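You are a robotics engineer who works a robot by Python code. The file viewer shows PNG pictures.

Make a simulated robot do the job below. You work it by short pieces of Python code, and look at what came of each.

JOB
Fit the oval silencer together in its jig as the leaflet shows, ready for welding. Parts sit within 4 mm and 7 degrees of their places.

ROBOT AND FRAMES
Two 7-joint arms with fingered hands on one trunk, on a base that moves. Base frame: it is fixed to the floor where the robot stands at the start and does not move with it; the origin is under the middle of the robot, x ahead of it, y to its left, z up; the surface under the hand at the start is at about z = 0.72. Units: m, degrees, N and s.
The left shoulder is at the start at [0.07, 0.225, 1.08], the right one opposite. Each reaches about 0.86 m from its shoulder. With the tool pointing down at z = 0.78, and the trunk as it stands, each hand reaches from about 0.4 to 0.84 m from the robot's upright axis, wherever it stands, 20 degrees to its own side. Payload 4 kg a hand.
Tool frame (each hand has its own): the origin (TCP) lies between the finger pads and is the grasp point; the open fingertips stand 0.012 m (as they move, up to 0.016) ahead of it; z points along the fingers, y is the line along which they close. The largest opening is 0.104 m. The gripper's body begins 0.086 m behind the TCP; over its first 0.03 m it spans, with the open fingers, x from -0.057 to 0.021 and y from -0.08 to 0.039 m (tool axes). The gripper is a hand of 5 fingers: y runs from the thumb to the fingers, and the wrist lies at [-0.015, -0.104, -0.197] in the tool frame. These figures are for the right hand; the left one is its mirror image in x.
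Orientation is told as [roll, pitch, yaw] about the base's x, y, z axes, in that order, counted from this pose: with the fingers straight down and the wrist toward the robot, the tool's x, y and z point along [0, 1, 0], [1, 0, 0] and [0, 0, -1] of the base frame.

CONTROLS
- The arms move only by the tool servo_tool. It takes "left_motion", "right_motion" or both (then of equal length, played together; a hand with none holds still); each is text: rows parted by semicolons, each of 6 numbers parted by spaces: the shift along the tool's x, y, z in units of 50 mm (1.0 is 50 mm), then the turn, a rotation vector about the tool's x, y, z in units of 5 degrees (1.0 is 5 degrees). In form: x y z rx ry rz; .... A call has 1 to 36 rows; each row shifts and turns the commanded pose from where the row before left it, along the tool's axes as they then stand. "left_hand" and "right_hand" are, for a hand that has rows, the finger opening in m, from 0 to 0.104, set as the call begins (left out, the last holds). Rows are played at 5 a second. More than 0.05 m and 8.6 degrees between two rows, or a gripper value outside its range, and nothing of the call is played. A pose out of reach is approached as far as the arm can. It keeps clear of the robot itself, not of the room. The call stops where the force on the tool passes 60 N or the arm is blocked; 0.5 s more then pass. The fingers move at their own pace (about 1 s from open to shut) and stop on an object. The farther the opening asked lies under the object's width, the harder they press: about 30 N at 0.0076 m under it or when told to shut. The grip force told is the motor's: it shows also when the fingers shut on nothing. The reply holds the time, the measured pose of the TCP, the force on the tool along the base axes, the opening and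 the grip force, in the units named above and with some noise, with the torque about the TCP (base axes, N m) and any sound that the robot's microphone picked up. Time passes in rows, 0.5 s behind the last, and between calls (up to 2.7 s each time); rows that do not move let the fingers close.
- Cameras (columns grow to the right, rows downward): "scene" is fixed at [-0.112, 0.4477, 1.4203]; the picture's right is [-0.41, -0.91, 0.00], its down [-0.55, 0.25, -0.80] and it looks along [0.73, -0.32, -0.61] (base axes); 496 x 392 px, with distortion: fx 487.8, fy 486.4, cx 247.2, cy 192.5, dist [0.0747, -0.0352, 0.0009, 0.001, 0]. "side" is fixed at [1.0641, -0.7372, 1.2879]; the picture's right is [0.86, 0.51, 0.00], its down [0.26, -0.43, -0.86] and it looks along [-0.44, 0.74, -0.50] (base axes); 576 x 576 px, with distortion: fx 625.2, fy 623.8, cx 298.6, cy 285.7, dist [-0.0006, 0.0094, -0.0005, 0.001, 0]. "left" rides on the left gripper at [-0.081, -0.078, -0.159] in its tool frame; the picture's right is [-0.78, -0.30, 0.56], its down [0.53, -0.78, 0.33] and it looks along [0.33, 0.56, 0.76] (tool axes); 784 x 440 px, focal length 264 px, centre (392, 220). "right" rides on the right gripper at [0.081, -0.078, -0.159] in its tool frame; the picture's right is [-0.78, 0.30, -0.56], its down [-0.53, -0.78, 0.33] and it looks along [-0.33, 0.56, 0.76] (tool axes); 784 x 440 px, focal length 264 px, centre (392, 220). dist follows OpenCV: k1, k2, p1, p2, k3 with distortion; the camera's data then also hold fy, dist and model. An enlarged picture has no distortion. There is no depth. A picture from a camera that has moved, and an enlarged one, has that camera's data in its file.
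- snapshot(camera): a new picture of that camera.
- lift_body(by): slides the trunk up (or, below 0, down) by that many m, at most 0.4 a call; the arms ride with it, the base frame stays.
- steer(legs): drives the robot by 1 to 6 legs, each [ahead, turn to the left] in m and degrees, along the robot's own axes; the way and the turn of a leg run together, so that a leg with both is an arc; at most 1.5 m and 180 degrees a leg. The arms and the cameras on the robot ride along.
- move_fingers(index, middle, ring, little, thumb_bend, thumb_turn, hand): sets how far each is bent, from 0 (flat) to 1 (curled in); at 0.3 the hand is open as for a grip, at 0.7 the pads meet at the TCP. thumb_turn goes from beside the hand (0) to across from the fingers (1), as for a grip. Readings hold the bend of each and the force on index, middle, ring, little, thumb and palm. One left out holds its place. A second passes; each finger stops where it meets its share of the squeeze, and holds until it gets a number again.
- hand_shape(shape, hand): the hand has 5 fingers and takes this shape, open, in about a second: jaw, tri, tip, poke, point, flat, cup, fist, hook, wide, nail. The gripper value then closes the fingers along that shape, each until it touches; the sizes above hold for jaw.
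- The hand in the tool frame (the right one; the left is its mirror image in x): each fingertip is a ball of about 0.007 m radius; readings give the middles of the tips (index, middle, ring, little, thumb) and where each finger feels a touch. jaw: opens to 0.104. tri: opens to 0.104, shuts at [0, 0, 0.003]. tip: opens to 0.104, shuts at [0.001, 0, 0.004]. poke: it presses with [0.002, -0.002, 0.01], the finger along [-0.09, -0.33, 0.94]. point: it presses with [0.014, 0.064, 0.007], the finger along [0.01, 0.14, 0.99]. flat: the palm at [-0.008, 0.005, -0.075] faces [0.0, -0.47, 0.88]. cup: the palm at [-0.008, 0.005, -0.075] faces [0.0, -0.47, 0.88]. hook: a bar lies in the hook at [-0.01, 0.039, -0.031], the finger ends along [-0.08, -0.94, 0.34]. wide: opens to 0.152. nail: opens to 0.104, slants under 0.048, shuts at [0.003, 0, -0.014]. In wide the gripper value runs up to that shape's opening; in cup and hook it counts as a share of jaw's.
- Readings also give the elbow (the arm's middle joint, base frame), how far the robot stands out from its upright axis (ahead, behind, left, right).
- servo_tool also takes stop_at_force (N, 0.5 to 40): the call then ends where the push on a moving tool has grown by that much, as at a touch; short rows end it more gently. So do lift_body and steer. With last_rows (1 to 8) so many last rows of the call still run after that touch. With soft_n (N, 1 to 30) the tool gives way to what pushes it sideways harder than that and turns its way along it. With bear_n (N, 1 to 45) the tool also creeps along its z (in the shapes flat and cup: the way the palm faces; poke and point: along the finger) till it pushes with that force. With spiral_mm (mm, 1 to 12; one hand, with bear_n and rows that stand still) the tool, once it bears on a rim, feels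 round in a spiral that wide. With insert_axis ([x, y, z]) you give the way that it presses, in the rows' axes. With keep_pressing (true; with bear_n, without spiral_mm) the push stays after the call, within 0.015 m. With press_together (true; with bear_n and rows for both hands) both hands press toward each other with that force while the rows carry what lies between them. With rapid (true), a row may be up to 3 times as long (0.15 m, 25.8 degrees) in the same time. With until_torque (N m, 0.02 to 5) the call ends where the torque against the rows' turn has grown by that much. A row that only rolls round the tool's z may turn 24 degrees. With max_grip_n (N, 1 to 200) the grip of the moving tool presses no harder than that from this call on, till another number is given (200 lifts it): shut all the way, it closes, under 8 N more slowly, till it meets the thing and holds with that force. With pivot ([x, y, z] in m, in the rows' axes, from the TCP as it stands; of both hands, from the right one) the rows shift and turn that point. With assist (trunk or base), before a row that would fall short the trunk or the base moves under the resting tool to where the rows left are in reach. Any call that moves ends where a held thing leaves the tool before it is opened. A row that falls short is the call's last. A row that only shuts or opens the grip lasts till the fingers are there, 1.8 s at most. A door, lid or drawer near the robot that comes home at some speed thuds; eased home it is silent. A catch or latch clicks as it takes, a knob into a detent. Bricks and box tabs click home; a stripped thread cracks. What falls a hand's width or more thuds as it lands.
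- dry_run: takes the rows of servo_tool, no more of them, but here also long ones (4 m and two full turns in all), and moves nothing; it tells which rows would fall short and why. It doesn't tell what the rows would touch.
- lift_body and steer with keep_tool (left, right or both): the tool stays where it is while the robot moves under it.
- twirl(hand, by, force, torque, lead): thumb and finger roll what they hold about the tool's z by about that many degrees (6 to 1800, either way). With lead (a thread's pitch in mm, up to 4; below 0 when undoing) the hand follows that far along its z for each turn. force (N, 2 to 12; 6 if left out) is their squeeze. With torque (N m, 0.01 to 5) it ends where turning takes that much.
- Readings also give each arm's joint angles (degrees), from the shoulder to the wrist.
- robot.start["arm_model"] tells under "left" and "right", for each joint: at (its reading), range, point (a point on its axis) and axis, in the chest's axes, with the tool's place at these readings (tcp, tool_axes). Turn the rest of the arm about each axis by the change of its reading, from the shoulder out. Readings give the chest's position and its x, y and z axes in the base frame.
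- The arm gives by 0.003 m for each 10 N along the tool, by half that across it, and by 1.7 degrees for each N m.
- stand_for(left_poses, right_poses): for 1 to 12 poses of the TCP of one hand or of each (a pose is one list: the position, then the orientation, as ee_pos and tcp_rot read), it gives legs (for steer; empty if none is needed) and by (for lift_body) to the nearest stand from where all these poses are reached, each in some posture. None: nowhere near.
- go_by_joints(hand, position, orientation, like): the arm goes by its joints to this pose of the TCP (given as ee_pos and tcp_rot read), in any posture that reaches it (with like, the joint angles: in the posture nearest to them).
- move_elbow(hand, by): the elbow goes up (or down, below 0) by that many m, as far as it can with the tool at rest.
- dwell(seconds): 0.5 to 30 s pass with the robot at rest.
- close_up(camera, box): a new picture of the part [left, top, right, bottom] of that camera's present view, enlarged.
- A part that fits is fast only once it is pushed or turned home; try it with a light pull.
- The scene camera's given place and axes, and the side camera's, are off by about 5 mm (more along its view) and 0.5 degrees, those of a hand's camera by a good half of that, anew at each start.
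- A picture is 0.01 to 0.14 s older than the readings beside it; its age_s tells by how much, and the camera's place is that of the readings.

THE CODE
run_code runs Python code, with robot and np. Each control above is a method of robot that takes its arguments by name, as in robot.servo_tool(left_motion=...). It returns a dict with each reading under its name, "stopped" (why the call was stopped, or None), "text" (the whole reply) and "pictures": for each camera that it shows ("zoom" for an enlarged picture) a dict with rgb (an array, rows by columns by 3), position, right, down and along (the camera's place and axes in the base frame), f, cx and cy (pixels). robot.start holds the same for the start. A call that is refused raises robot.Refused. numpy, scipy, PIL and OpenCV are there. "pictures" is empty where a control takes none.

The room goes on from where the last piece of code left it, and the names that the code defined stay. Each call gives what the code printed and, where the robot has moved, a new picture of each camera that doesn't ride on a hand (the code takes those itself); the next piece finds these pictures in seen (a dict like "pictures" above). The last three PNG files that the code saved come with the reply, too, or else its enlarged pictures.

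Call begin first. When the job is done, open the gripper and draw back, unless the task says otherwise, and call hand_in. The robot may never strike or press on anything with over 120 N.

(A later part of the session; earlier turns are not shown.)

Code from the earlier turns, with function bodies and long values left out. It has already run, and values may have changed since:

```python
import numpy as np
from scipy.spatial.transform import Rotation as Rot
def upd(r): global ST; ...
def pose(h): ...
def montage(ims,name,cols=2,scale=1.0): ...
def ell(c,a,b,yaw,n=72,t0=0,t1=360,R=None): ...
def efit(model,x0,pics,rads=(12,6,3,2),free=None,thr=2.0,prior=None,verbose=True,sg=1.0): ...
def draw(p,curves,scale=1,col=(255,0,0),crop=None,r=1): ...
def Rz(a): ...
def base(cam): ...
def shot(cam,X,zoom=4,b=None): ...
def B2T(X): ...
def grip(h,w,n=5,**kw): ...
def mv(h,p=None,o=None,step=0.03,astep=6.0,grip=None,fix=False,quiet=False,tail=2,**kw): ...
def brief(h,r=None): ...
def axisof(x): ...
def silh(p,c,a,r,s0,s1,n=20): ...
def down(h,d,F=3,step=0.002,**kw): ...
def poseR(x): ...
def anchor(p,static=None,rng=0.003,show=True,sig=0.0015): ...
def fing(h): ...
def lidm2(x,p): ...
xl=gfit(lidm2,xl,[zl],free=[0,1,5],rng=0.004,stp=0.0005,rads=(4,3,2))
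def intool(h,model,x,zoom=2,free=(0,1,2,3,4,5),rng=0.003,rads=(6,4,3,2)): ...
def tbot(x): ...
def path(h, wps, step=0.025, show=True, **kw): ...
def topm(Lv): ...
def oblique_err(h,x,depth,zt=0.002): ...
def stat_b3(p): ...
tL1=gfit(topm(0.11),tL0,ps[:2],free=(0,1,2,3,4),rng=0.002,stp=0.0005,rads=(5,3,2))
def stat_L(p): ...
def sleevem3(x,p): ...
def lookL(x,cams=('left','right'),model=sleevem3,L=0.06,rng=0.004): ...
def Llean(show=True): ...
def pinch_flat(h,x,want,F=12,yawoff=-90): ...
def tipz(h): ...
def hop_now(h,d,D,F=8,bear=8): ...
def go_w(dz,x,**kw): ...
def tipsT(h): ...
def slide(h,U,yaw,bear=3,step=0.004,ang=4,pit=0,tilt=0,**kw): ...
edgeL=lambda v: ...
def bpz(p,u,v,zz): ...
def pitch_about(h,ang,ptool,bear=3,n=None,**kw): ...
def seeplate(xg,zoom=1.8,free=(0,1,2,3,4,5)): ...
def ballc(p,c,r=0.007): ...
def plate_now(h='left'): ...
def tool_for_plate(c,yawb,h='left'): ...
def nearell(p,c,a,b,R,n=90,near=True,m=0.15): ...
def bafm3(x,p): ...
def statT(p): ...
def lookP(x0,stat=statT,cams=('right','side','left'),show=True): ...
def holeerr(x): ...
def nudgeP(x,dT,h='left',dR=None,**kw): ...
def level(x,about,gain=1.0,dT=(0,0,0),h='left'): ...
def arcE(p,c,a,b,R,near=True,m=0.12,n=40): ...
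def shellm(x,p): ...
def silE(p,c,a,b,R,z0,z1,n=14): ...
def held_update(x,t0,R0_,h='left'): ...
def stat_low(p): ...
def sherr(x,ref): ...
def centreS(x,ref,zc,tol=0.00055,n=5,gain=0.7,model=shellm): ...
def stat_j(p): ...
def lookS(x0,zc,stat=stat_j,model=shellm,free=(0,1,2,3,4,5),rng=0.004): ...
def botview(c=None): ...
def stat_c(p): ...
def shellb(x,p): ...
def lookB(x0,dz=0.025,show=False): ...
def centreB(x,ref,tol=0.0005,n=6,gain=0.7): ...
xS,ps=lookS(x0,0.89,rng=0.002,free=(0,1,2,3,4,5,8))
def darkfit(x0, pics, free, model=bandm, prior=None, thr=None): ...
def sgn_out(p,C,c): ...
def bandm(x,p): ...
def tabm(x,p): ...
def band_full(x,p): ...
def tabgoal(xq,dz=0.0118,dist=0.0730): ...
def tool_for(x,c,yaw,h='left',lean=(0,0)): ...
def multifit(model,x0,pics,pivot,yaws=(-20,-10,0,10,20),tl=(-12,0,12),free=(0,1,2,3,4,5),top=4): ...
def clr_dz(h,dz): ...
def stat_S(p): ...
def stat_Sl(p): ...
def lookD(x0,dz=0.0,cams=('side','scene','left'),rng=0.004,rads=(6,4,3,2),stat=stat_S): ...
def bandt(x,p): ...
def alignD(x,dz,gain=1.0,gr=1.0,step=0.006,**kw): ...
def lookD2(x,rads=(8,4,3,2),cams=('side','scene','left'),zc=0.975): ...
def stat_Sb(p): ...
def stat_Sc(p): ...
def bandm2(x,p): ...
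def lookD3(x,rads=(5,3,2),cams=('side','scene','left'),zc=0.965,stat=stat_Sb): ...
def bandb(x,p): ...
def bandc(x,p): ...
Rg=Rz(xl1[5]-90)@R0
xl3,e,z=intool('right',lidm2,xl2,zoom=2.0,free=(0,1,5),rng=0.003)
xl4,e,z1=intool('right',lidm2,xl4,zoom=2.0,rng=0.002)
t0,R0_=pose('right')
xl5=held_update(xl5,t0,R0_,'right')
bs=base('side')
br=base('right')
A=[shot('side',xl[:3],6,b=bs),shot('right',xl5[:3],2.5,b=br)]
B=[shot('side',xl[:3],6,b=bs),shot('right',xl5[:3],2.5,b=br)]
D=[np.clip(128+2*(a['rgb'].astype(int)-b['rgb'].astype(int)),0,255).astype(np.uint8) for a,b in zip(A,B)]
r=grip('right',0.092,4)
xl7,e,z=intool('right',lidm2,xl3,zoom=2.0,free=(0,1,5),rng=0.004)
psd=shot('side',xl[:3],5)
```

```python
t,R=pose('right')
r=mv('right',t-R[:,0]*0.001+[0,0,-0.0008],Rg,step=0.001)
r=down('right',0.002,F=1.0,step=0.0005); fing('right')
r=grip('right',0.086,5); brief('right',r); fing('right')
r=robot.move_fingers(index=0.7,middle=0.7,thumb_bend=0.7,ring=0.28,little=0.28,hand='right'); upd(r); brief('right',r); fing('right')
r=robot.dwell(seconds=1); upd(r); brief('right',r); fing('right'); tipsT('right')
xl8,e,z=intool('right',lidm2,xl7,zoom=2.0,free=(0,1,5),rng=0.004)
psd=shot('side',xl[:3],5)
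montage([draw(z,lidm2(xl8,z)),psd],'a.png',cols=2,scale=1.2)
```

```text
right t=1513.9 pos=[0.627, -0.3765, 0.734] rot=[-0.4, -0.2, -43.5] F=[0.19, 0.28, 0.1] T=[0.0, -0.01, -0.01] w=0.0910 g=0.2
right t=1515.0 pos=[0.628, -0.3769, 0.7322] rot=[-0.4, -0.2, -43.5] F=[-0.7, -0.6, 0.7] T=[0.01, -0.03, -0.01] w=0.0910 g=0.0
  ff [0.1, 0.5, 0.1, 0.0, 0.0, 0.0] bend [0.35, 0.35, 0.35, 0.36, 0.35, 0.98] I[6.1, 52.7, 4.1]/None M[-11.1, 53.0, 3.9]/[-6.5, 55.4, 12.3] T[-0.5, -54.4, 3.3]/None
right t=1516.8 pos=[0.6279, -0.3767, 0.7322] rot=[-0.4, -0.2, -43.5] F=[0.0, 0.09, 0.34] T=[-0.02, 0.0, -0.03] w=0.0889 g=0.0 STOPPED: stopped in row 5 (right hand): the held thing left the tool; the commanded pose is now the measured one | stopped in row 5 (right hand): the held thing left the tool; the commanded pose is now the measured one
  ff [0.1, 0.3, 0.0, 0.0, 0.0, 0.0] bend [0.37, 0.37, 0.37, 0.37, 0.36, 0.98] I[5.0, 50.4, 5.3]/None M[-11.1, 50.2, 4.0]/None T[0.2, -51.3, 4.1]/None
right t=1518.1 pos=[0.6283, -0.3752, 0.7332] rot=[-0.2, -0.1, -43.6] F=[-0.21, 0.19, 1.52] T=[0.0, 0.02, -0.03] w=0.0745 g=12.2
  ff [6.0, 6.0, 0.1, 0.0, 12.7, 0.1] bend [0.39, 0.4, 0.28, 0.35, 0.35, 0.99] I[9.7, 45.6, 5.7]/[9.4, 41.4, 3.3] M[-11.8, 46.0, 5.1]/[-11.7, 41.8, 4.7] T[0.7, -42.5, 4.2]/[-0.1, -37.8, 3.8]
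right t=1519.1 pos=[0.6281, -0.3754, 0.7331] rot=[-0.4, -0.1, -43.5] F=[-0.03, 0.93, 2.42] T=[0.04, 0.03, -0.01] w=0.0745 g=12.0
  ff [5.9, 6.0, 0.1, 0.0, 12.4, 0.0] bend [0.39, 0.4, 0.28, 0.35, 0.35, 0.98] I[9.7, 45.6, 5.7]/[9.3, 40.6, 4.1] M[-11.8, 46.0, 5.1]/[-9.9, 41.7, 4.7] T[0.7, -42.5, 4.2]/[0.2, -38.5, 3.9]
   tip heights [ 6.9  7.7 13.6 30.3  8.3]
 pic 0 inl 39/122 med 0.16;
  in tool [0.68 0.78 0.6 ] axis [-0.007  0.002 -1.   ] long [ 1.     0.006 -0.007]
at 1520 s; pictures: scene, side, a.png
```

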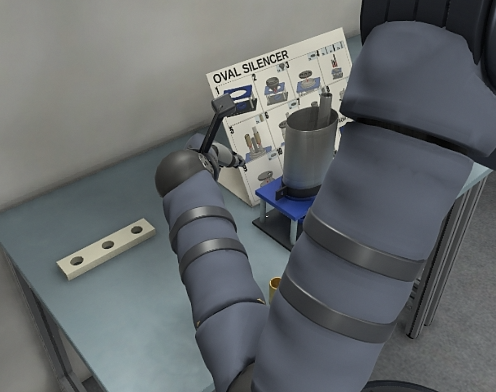

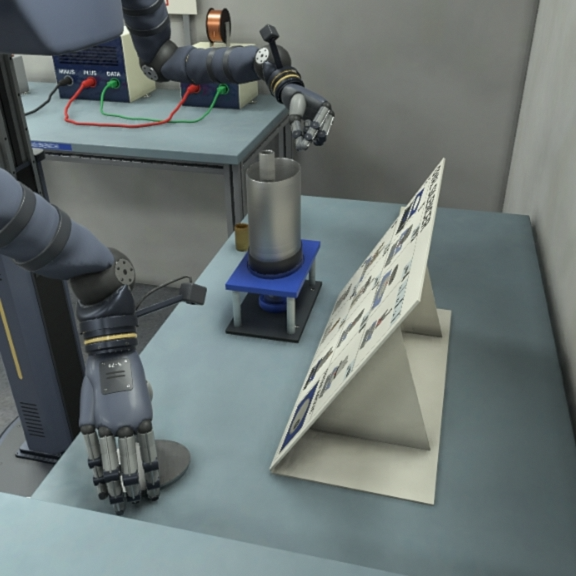

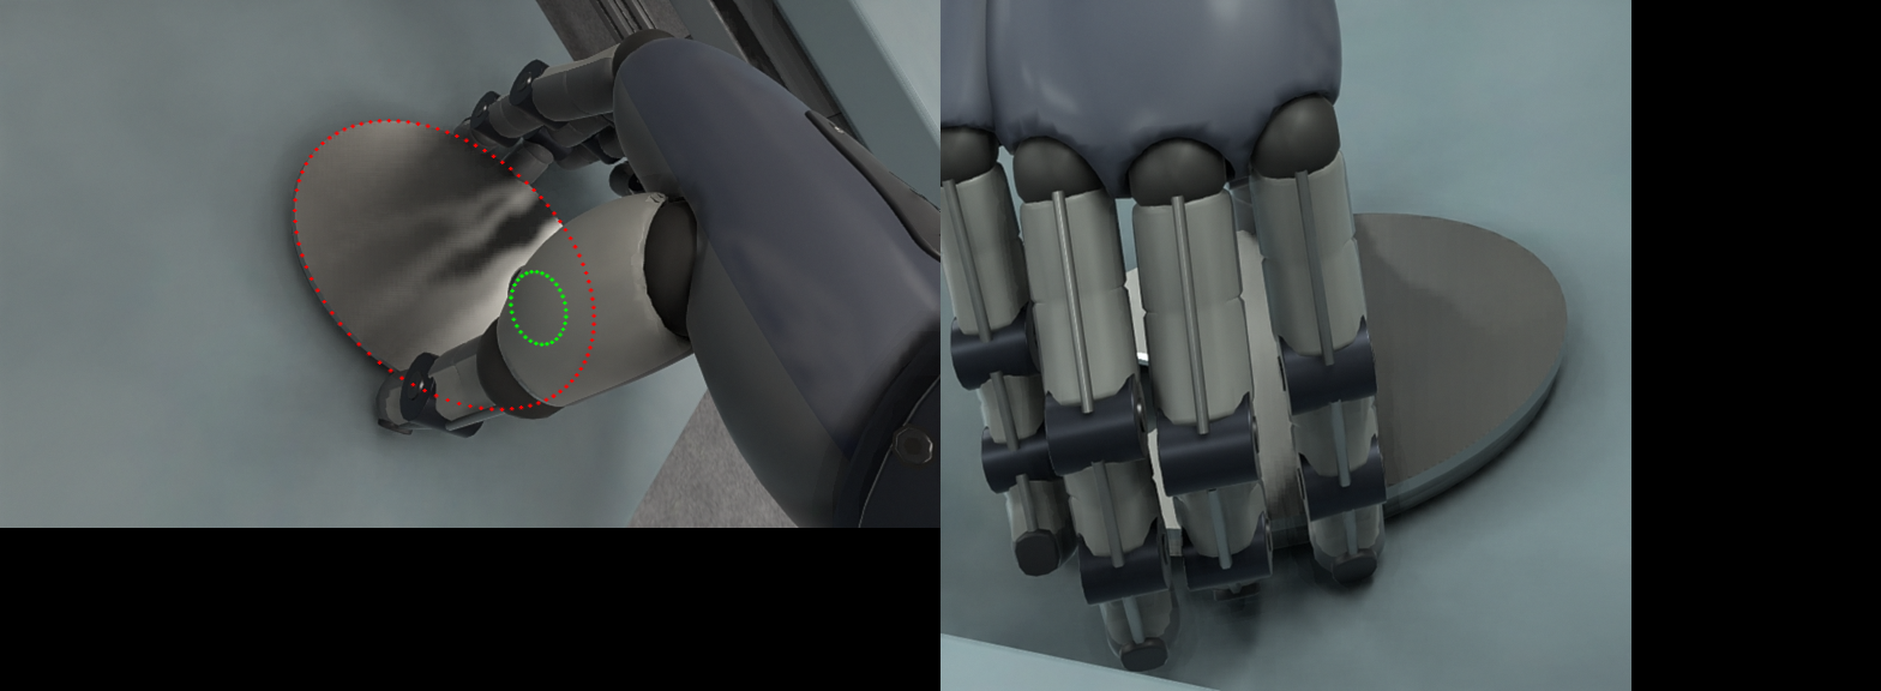

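```python
t0,R0_=pose('right')
r=down('right',-0.016,F=10,step=0.0015); fing('right')
xl9=held_update(xl8,t0,R0_,'right')
bs=base('side'); br=base('right')
A=[shot('side',xl[:3],6,b=bs),shot('right',xl9[:3],2.5,b=br)]
r=robot.dwell(seconds=8); upd(r); brief('right',r); fing('right')
B=[shot('side',xl[:3],6,b=bs),shot('right',xl9[:3],2.5,b=br)]
xl9,e,z=intool('right',lidm2,xl9,zoom=2.0,rng=0.002)
D=[np.clip(128+2*(a['rgb'].astype(int)-b['rgb'].astype(int)),0,255).astype(np.uint8) for a,b in zip(A,B)]
montage(B+D,'a.png',cols=2,scale=1.1)
```

```text
right t=1524.9 pos=[0.628, -0.3765, 0.7479] rot=[-0.4, -0.2, -43.5] F=[-1.2, 0.3, -2.6] T=[0.0, 0.0, 0.01] w=0.0745 g=11.4
  ff [5.9, 5.6, 0.0, 0.1, 11.8, 0.0] bend [0.39, 0.4, 0.28, 0.33, 0.35, 0.98] I[9.7, 45.6, 5.7]/[9.6, 40.8, 4.0] M[-11.8, 46.0, 5.1]/[-11.1, 41.4, 4.6] T[0.7, -42.5, 4.2]/[1.2, -38.7, 3.4]
right t=1533.5 pos=[0.628, -0.3766, 0.7478] rot=[-0.4, -0.2, -43.5] F=[0.06, -0.08, -1.91] T=[-0.05, 0.03, 0.02] w=0.0745 g=11.8
  ff [6.0, 5.4, 0.0, 0.0, 11.6, 0.1] bend [0.39, 0.4, 0.28, 0.33, 0.35, 0.98] I[9.7, 45.6, 5.7]/[9.0, 40.5, 4.7] M[-11.8, 46.0, 5.1]/[-11.5, 41.5, 5.3] T[0.7, -42.5, 4.2]/[0.7, -38.0, 3.8]
 pic 0 inl 44/122 med 0.32;
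  in tool [1.42 2.59 2.3 ] axis [-0.036 -0.017 -0.999] long [ 0.998 -0.057 -0.035]
at 1534 s; pictures: scene, side, a.png
```

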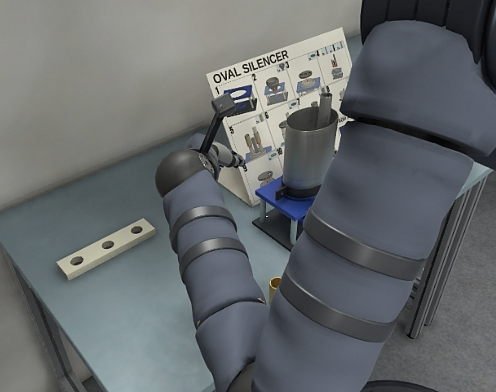

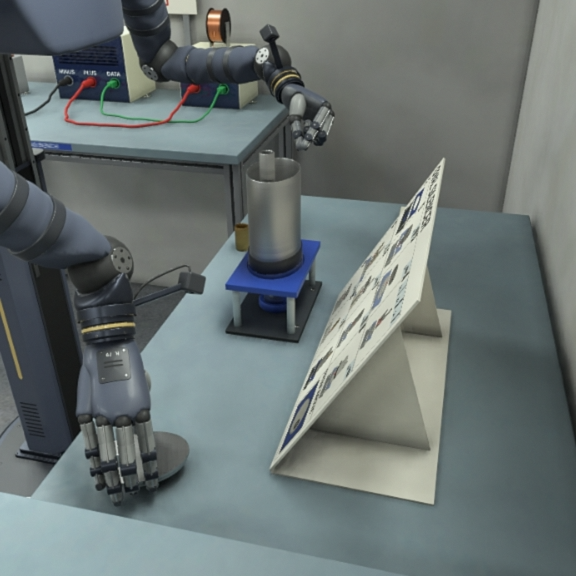

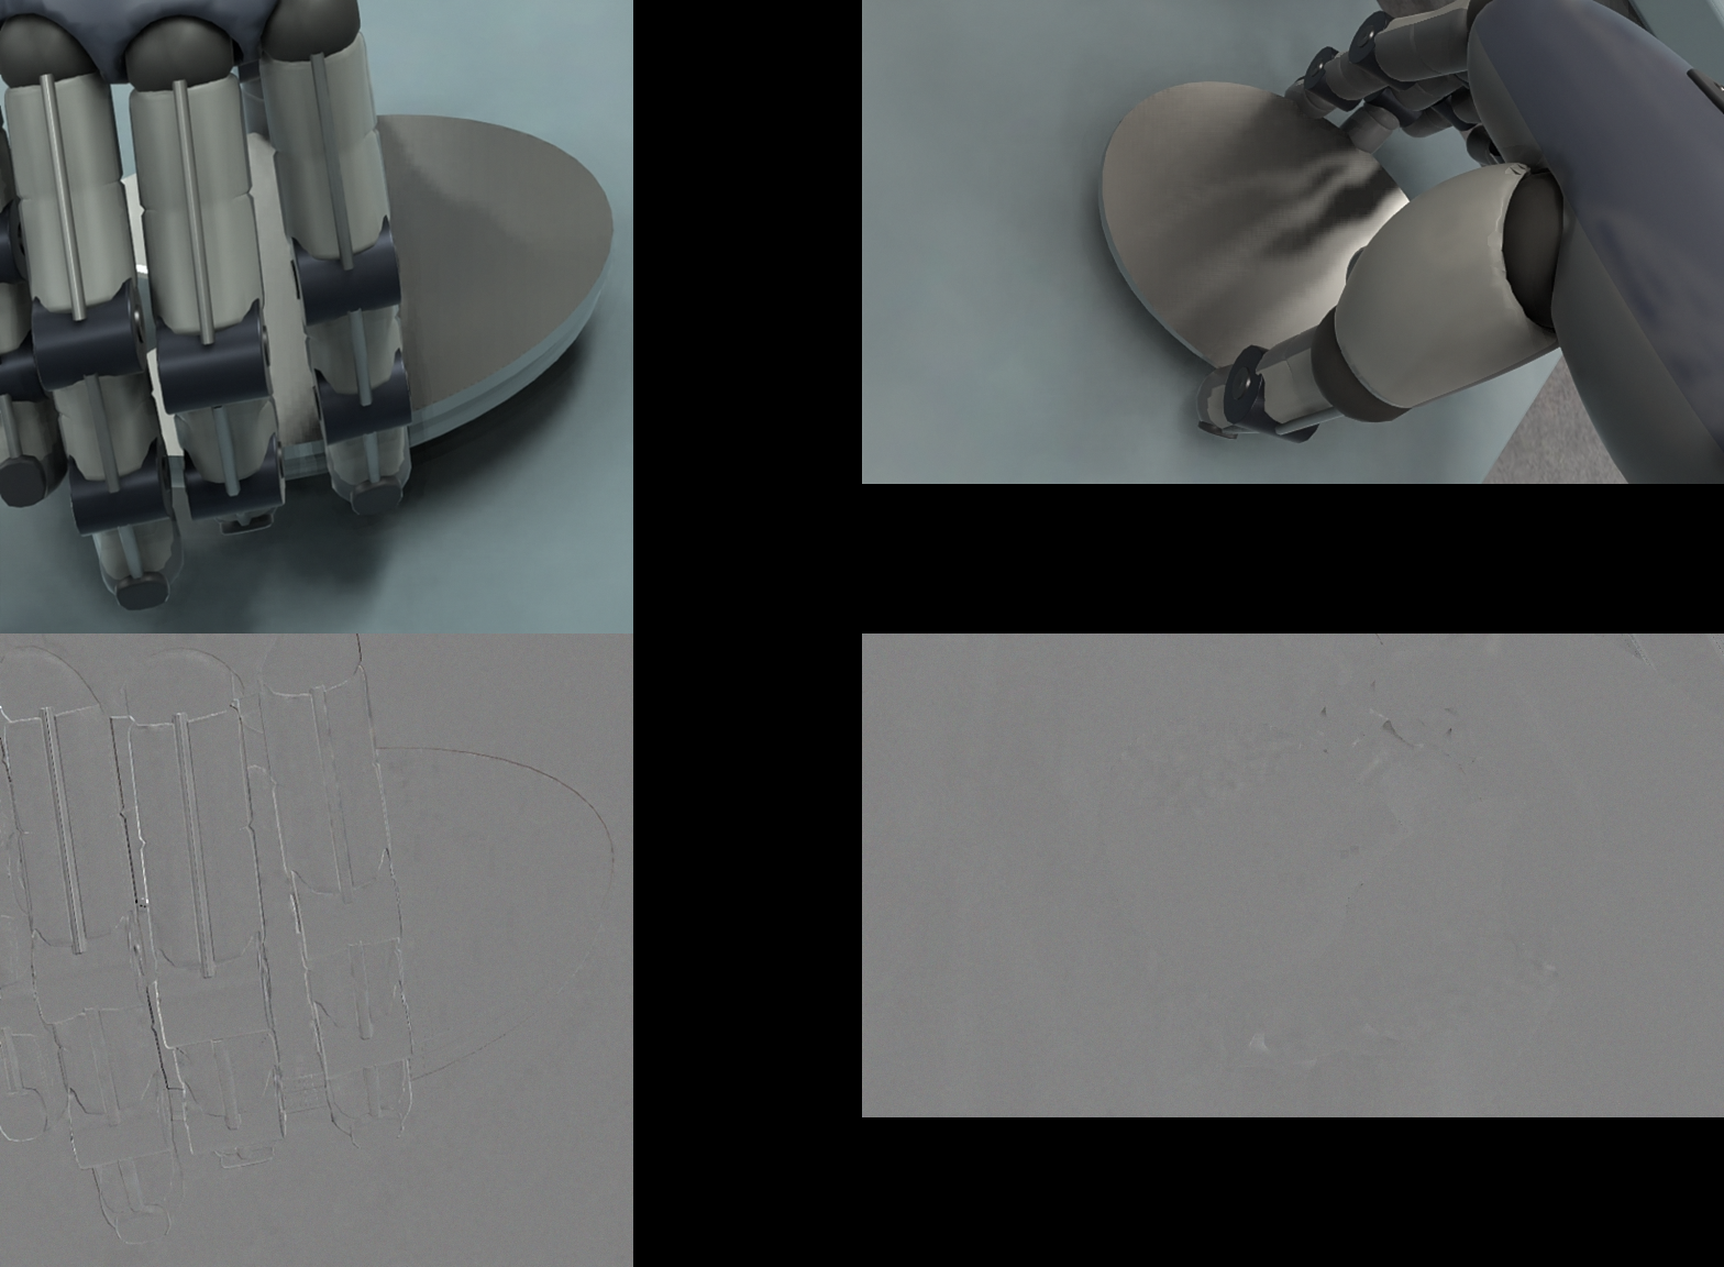

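```python
tL0,RL0=t0.copy(),R0_.copy()   # tool pose at which xl8 was measured
r=path('right',[([0.492,-0.52,0.77],-50,0,0),([0.51,-0.44,0.775],-22,0,0),([0.53,-0.37,0.78],-1.4,0,0)],step=0.010); brief('right',r); fing('right')
r=path('right',[([0.55,-0.36,0.90],-1.4,0,0),([0.555,-0.33,1.035],-1.4,0,0)],step=0.010); brief('right',r); fing('right')
xl10=held_update(xl8,tL0,RL0,'right'); print(xl10[:6])
z=shot('right',xl10[:3],2.0); psd=shot('side',xl10[:3],4)
montage([draw(z,lidm2(xl10,z)),draw(psd,lidm2(xl10,psd))],'a.png',cols=2,scale=1.2)
```

```text
T [ 0.4922 -0.5198  0.7706] elbow [ 0.29 -0.62  1.2 ] q [44, 68, -103, 105, 8, -65, 132] {'table': (0.038, 4)}
  T [ 0.5097 -0.4414  0.7756] elbow [ 0.3  -0.61  1.19] q [47, 65, -107, 109, -2, -57, 117] {'table': (0.044, 4)}
  T [ 0.5296 -0.3686  0.7798] elbow [ 0.33 -0.6   1.18] q [51, 59, -110, 109, -4, -50, 104] {'table': (0.047, 0)}
right t=1542.0 pos=[0.6163, -0.1912, 0.7798] rot=[-0.2, 0.1, 16.1] F=[0.0, 0.48, -1.63] T=[-0.01, 0.0, 0.01] w=0.0745 g=11.4
  ff [5.9, 5.5, 0.0, 0.0, 11.8, 0.0] bend [0.39, 0.4, 0.28, 0.33, 0.35, 0.98] I[9.7, 45.6, 5.7]/[9.1, 40.5, 4.2] M[-11.8, 46.0, 5.1]/[-10.9, 42.0, 5.1] T[0.7, -42.5, 4.2]/[0.4, -37.5, 4.5]
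  T [ 0.5504 -0.3606  0.8991] elbow [ 0.32 -0.62  1.24] q [68, 68, -109, 126, 15, -57, 90] {}
  T [ 0.5549 -0.3301  1.0332] elbow [ 0.33 -0.62  1.29] q [82, 69, -98, 138, 39, -72, 80] {}
right t=1548.8 pos=[0.6287, -0.1469, 1.0332] rot=[0.1, 0.4, 16.1] F=[-0.17, 0.42, -1.78] T=[0.01, -0.02, 0.03] w=0.0744 g=11.5
  ff [6.1, 5.6, 0.0, 0.0, 11.6, 0.0] bend [0.39, 0.4, 0.28, 0.33, 0.35, 0.98] I[9.7, 45.6, 5.7]/[10.2, 41.7, 4.1] M[-11.8, 46.0, 5.1]/[-10.8, 42.1, 4.5] T[0.7, -42.5, 4.2]/[1.0, -37.2, 3.6]
[  0.6293  -0.146    1.0326   0.619   -0.3418 105.7645]
at 1549 s; pictures: scene, side, a.png
```

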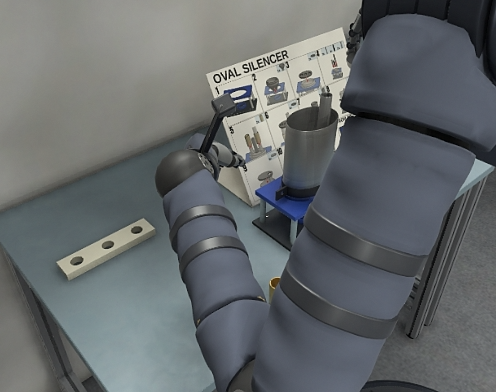

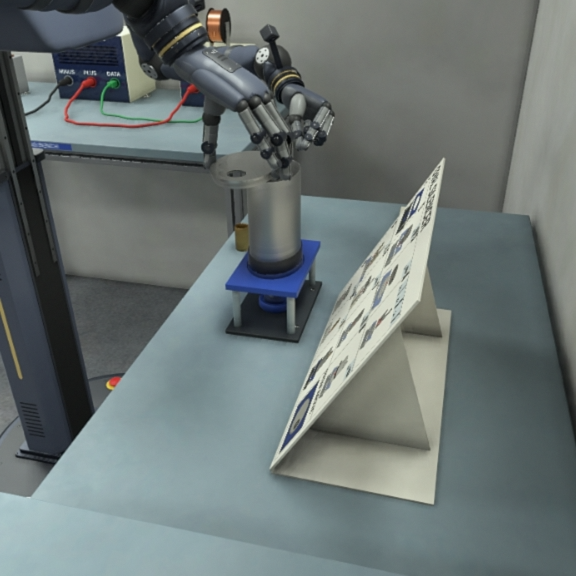

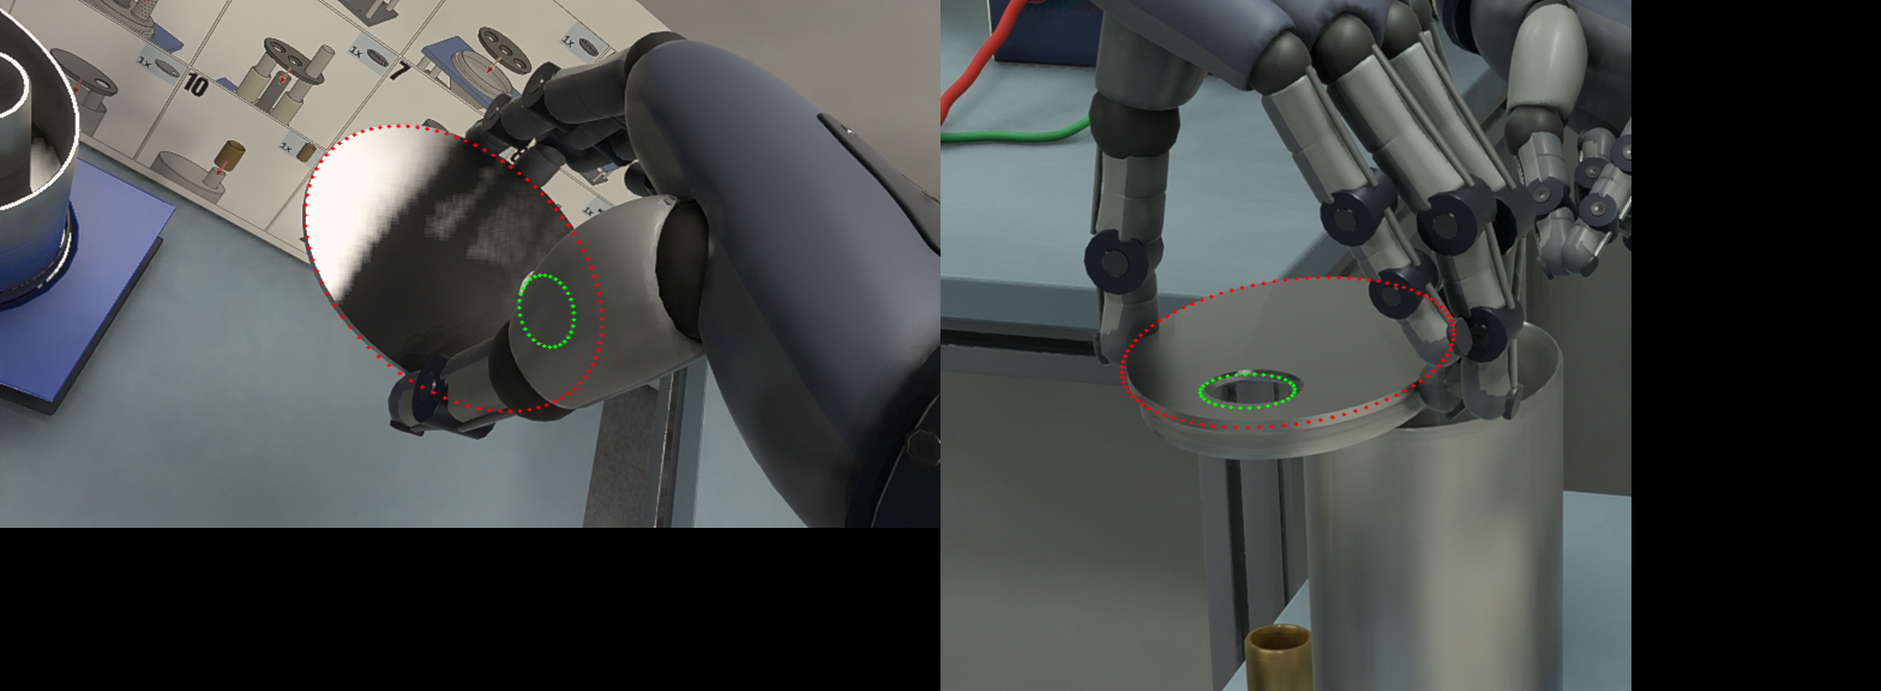

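```python
print(tL1)
tl,Rl=pose('left')
r=path('left',[([0.55,0.0,0.99],Rl)],step=0.015)
t1,R1=pose('right'); xl10=held_update(xl8,tL0,RL0,'right')
def lidgoal(x,z,yaw=None,c=None):
    t0,R0_=pose('right'); Rb=poseR(x); dR=Rz(xS[5] if yaw is None else yaw)@Rb.T
    cw=np.r_[xS[:2] if c is None else c,z]
    return cw+dR@(t0-x[:3]),dR@R0_
tg,Rg=lidgoal(xl10,1.034)
r=path('right',[(B2T(tg),Rg)],step=0.008,stop_at_force=3); brief('right',r)
xl11=held_update(xl8,tL0,RL0,'right'); print(xl11[:6])
X=np.r_[xS[:2],0.995]
ps=[shot('side',X,5),shot('scene',X,5),shot('left',X,2.5),shot('right',X,2)]
montage([draw(p,lidm2(xl11,p)+statT(p)+stat_S(p),r=0.7) for p in ps],'a.png',cols=2,scale=1.2)
```

```text
[ 0.5778 -0.0157  1.0031 -0.3785  0.1966  0.0107]
  T [ 0.5501 -0.0001  0.99  ] elbow [0.17 0.3  1.02] q [-7, 32, -11, 124, 57, -49, 38] {}
  T [ 0.5463 -0.1573  1.0366] elbow [ 0.48 -0.48  1.26] q [82, 31, -97, 132, 41, -95, 102] {'tubeL': (0.038, 1), 'shellJ': (0.058, 4)}
right t=1560.2 pos=[0.5683, 0.0153, 1.0366] rot=[-0.2, -0.1, 16.3] F=[-0.05, 0.39, -2.35] T=[0.02, -0.02, 0.03] w=0.0744 g=12.1
[  0.5689   0.0162   1.036    0.0561  -0.192  105.9662]
at 1561 s; pictures: scene, side, a.png
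```

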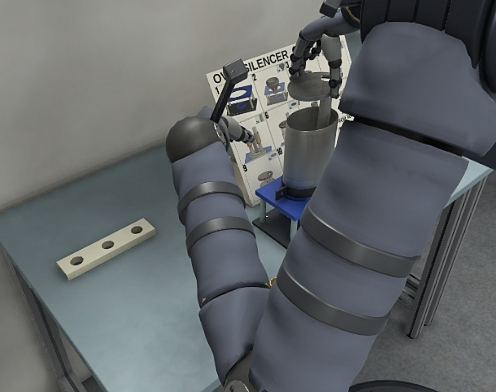

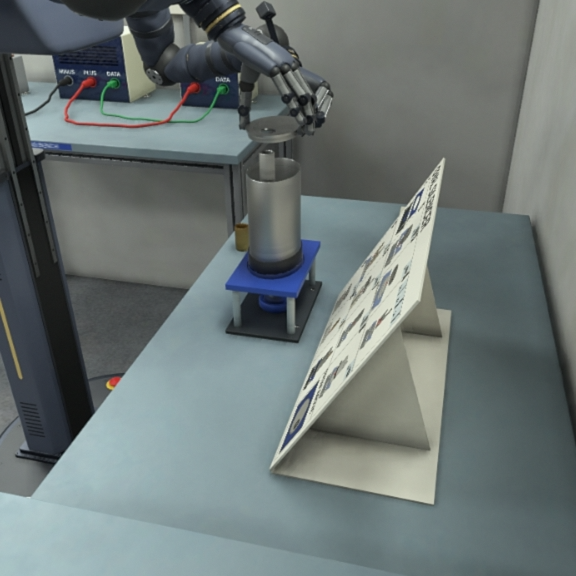

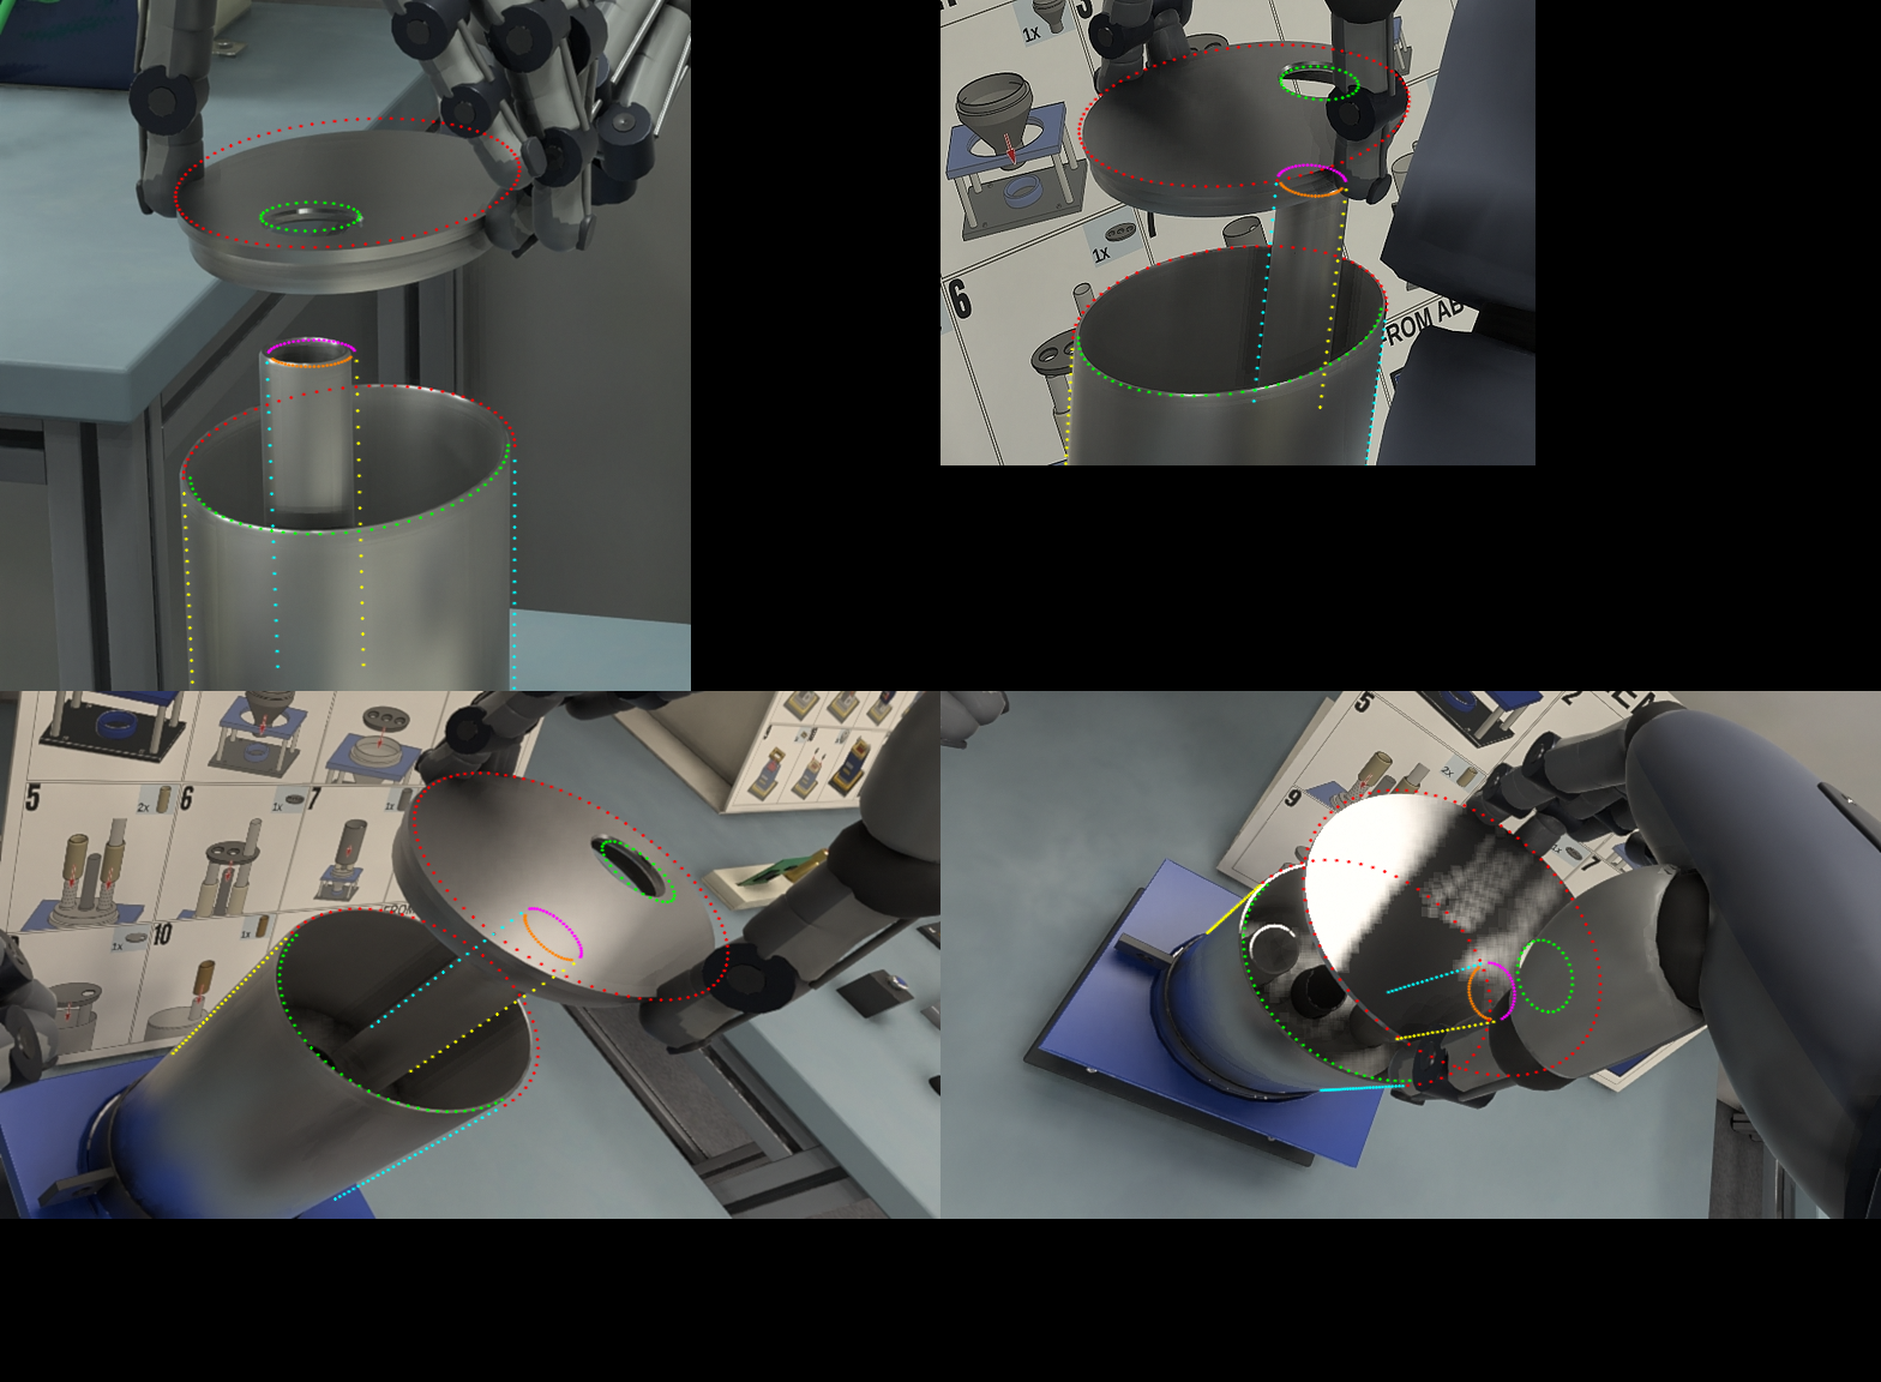

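```python
def lidm3(x,p):
    R=poseR(x); c=x[:3]; u=R[:,0]; n=R[:,2]
    return [ell(c,x[6],x[7],0,90,R=R),ell(c+x[8]*u,x[9],x[9],0,32,R=R),arcE(p,c-n*0.012,x[10],x[11],R,True,0.2,40)]
pa=[anchor(p,stat_S) for p in ps[:3]]
x=np.r_[xl11,0.0532,0.0372]
x=efit(lidm3,x,pa,free=(0,1,2,3,4,5),rads=(12,8,5,3))
xl12=efit(lidm3,x,pa,free=(0,1,2,3,4,5,8,9,10,11),rads=(4,3,2)); print(xl12)
def tubem(x,p): return topm(0.03)(x,p)
tL2=efit(tubem,tL1,pa[:2],free=(0,1,5),rads=(6,4,3)); print(tL2, 'tube rel shell',(poseR(xS).T@(tL2[:3]-xS[:3])*1000).round(2))
hc=xl12[:3]+poseR(xl12)[:,0]*xl12[8]; print('hole-tube',(B2T(hc-tL2[:3])*1000).round(2),'lid-shell',(B2T(xl12[:3]-xS[:3])*1000).round(2),'lean',np.degrees(B2T(axisof(xl12))[:2]).round(2))
montage([draw(p,lidm3(xl12,p)+tubem(tL2,p)+stat_S(p),r=0.7) for p in pa],'a.png',cols=2,scale=1.2)
```

```text
 pic 0 inl 100/140 med 0.12;
   anchor side [-3.09  2.76 -0.84]
 pic 0 inl 80/140 med 0.32;
   anchor scene [ 4.53 -3.4  -2.63]
 pic 0 inl 102/140 med 0.33;
   anchor left [ 1.77 -0.56 -2.19]
 pic 0 inl 73/162 med 0.45; pic 1 inl 37/162 med 1.38; pic 2 inl 77/162 med 0.82;
 pic 0 inl 94/162 med 0.30; pic 1 inl 50/162 med 0.76; pic 2 inl 113/162 med 0.28;
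[  0.5712   0.0143   1.0349  -1.1991   0.6292 107.2344   0.056    0.04    -0.0326   0.0118   0.0514   0.0364]
 pic 0 inl 64/88 med 0.36; pic 1 inl 35/88 med 0.38;
[ 0.5771 -0.0158  1.0031 -0.3785  0.1966  0.0111] tube rel shell [-31.39   0.46  36.83]
hole-tube [ 3.21 -2.09 32.34] lid-shell [ 2.2  -0.85 68.62] lean [-0.95  0.96]
at 1561 s; pictures: a.png
```

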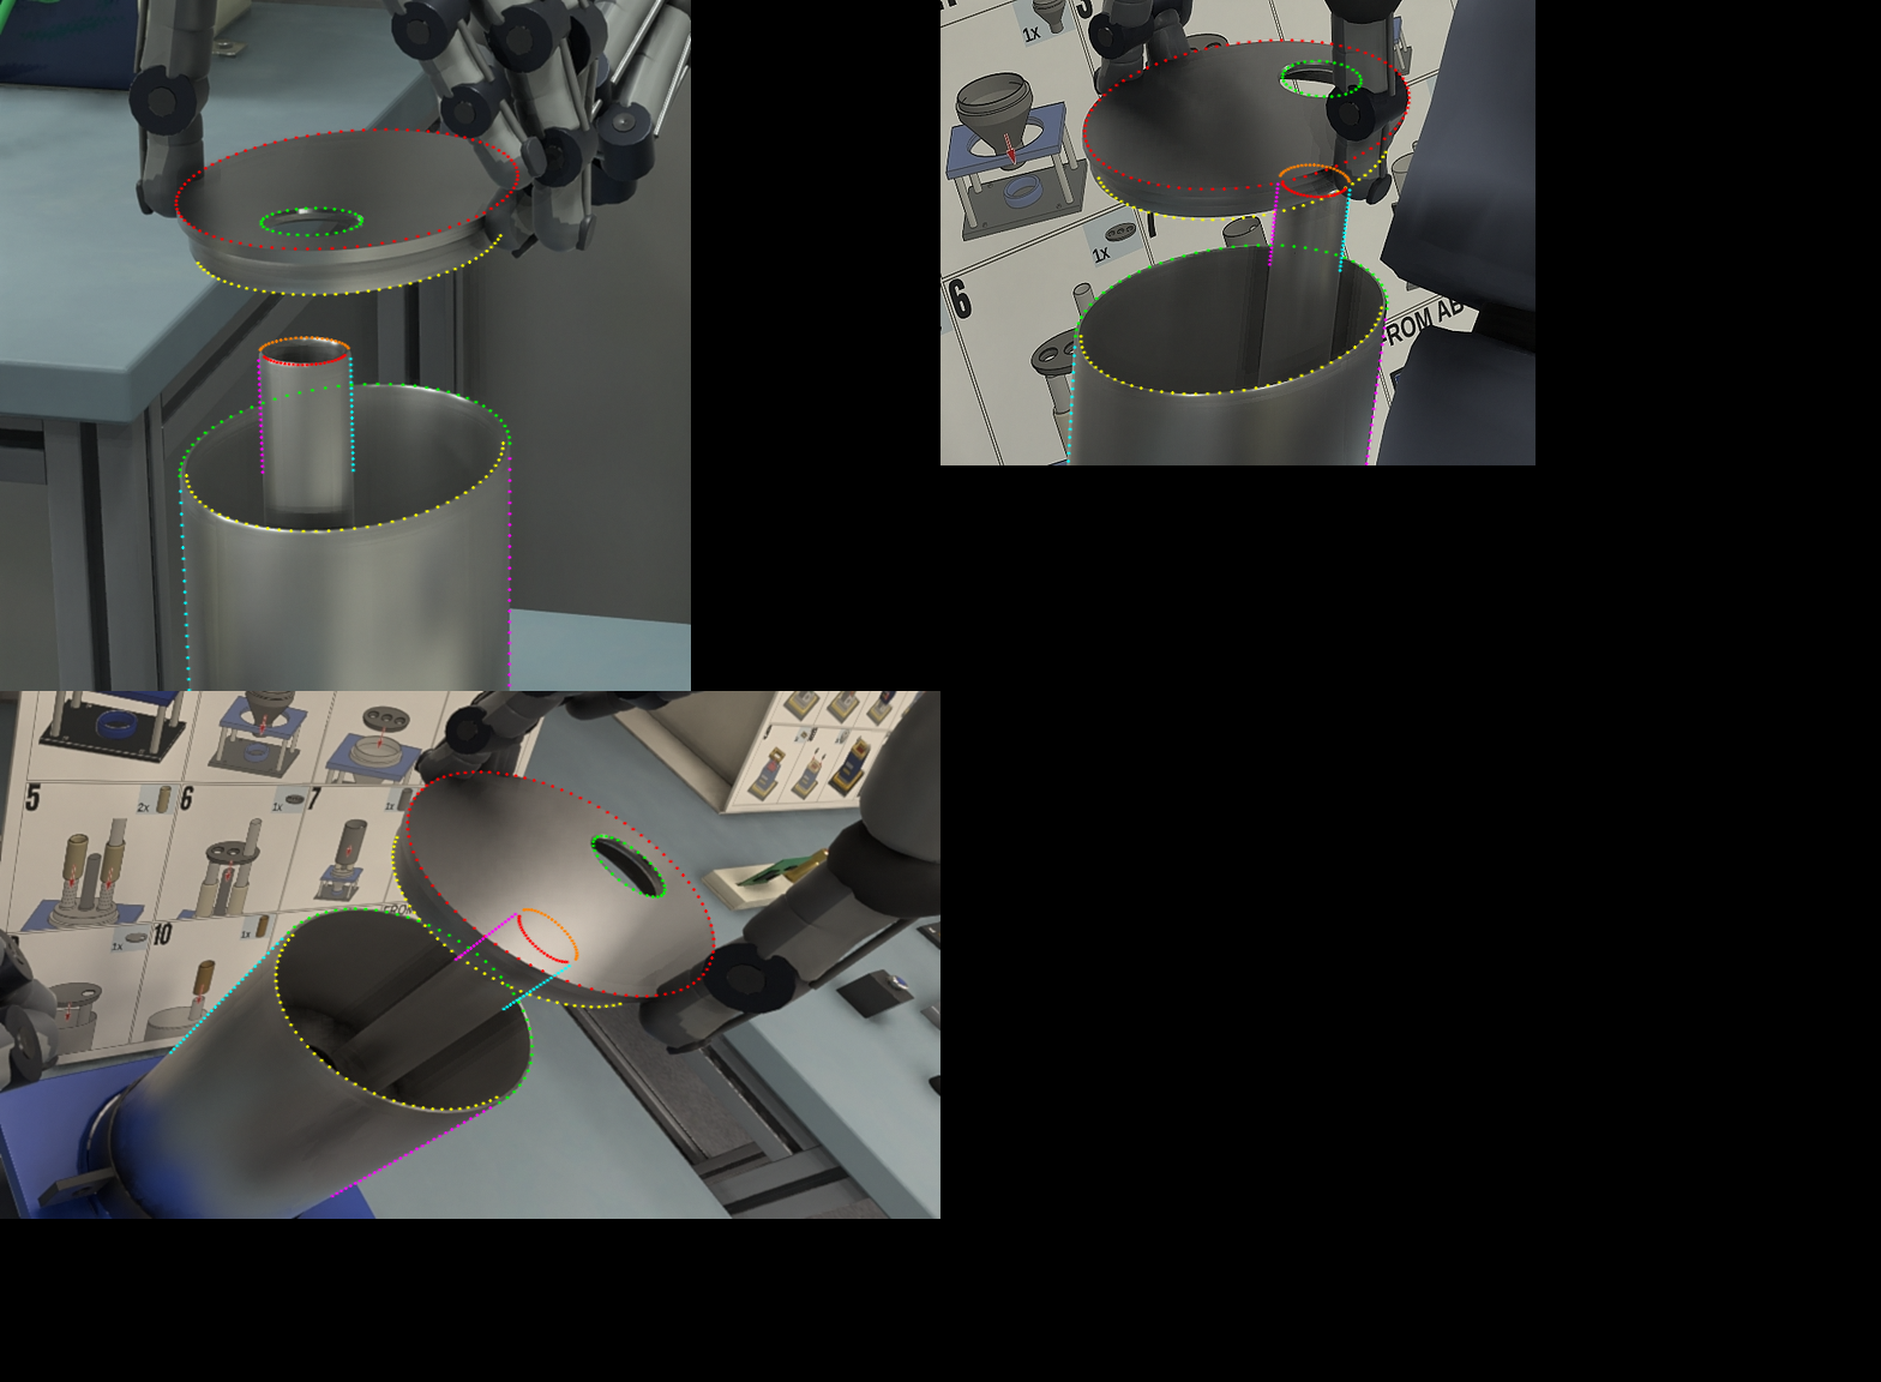

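```python
def holec(x): return x[:3]+poseR(x)[:,0]*x[8]
def lidrep(x,tube):
    print('  hole-tube',(B2T(holec(x)-tube[:3])*1000).round(2),'lid-shell',(B2T(x[:3]-xS[:3])*1000).round(2),'lean',np.degrees(B2T(axisof(x))[:2]).round(2),'yaw %.2f'%(x[5]-xS[5]))
def alignL(x,pt,goal,dz,gain=1.0,gr=1.0,step=0.003,**kw):
    t0,R0_=pose('right'); Rb=poseR(x)
    dR=Rot.from_rotvec(gr*Rot.from_matrix(Rz(xS[5])@Rb.T).as_rotvec()).as_matrix()
    bw=pt.copy(); bw[:2]+=gain*(goal[:2]-pt[:2]); bw[2]+=dz
    r=mv('right',bw+dR@(t0-pt),dR@R0_,step=step,quiet=True,**kw); brief('right',r)
    return held_update(x,t0,R0_,'right')
def tubes(x,p): return silh(p,x[:3],axisof(x),x[5],-0.034,-0.012,20)
def lookL(x,tube,zc=0.99,rads=(5,3,2),stat=stat_S,free=(0,1,2,3,4,5)):
    X=np.r_[xS[:2],zc]
    pa=[anchor(shot(c,X,{'side':6,'scene':6,'left':3}[c]),stat,show=False) for c in ('side','scene','left')]
    x=efit(lidm3,x,pa,free=free,rads=rads)
    return x,pa
xl13=alignL(xl12,holec(xl12),tL2[:3],-0.019,stop_at_force=2.5); lidrep(xl13,tL2)
xl14,pa=lookL(xl13,tL2); lidrep(xl14,tL2)
tL3=efit(tubes,tL2,pa,free=(0,1),rads=(4,3)); print(tL3); lidrep(xl14,tL3)
montage([draw(p,lidm3(xl14,p)+tubes(tL3,p)+stat_S(p),r=0.7) for p in pa],'a.png',cols=2,scale=1.2)
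```

```text
right t=1565.1 pos=[0.565, 0.0143, 1.0184] rot=[0.2, 0.6, 15.8] F=[0.24, 0.37, -1.61] T=[-0.01, 0.0, 0.01] w=0.0744 g=12.0
  hole-tube [-0.56 -2.05 13.86] lid-shell [-1.29 -0.81 50.38] lean [-0.26  0.55] yaw 0.54
 pic 0 inl 76/162 med 0.33; pic 1 inl 46/162 med 0.97; pic 2 inl 118/162 med 0.29;
  hole-tube [ 0.43  0.56 13.87] lid-shell [-0.31  1.81 50.49] lean [0.04 0.37] yaw 0.54
 pic 0 inl 40/40 med 0.14; pic 1 inl 12/40 med 0.05;
[ 0.5776 -0.0164  1.0031 -0.3785  0.1966  0.0111]
  hole-tube [ 0.18  1.25 13.87] lid-shell [-0.31  1.81 50.49] lean [0.04 0.37] yaw 0.54
at 1567 s; pictures: scene, side, a.png
```

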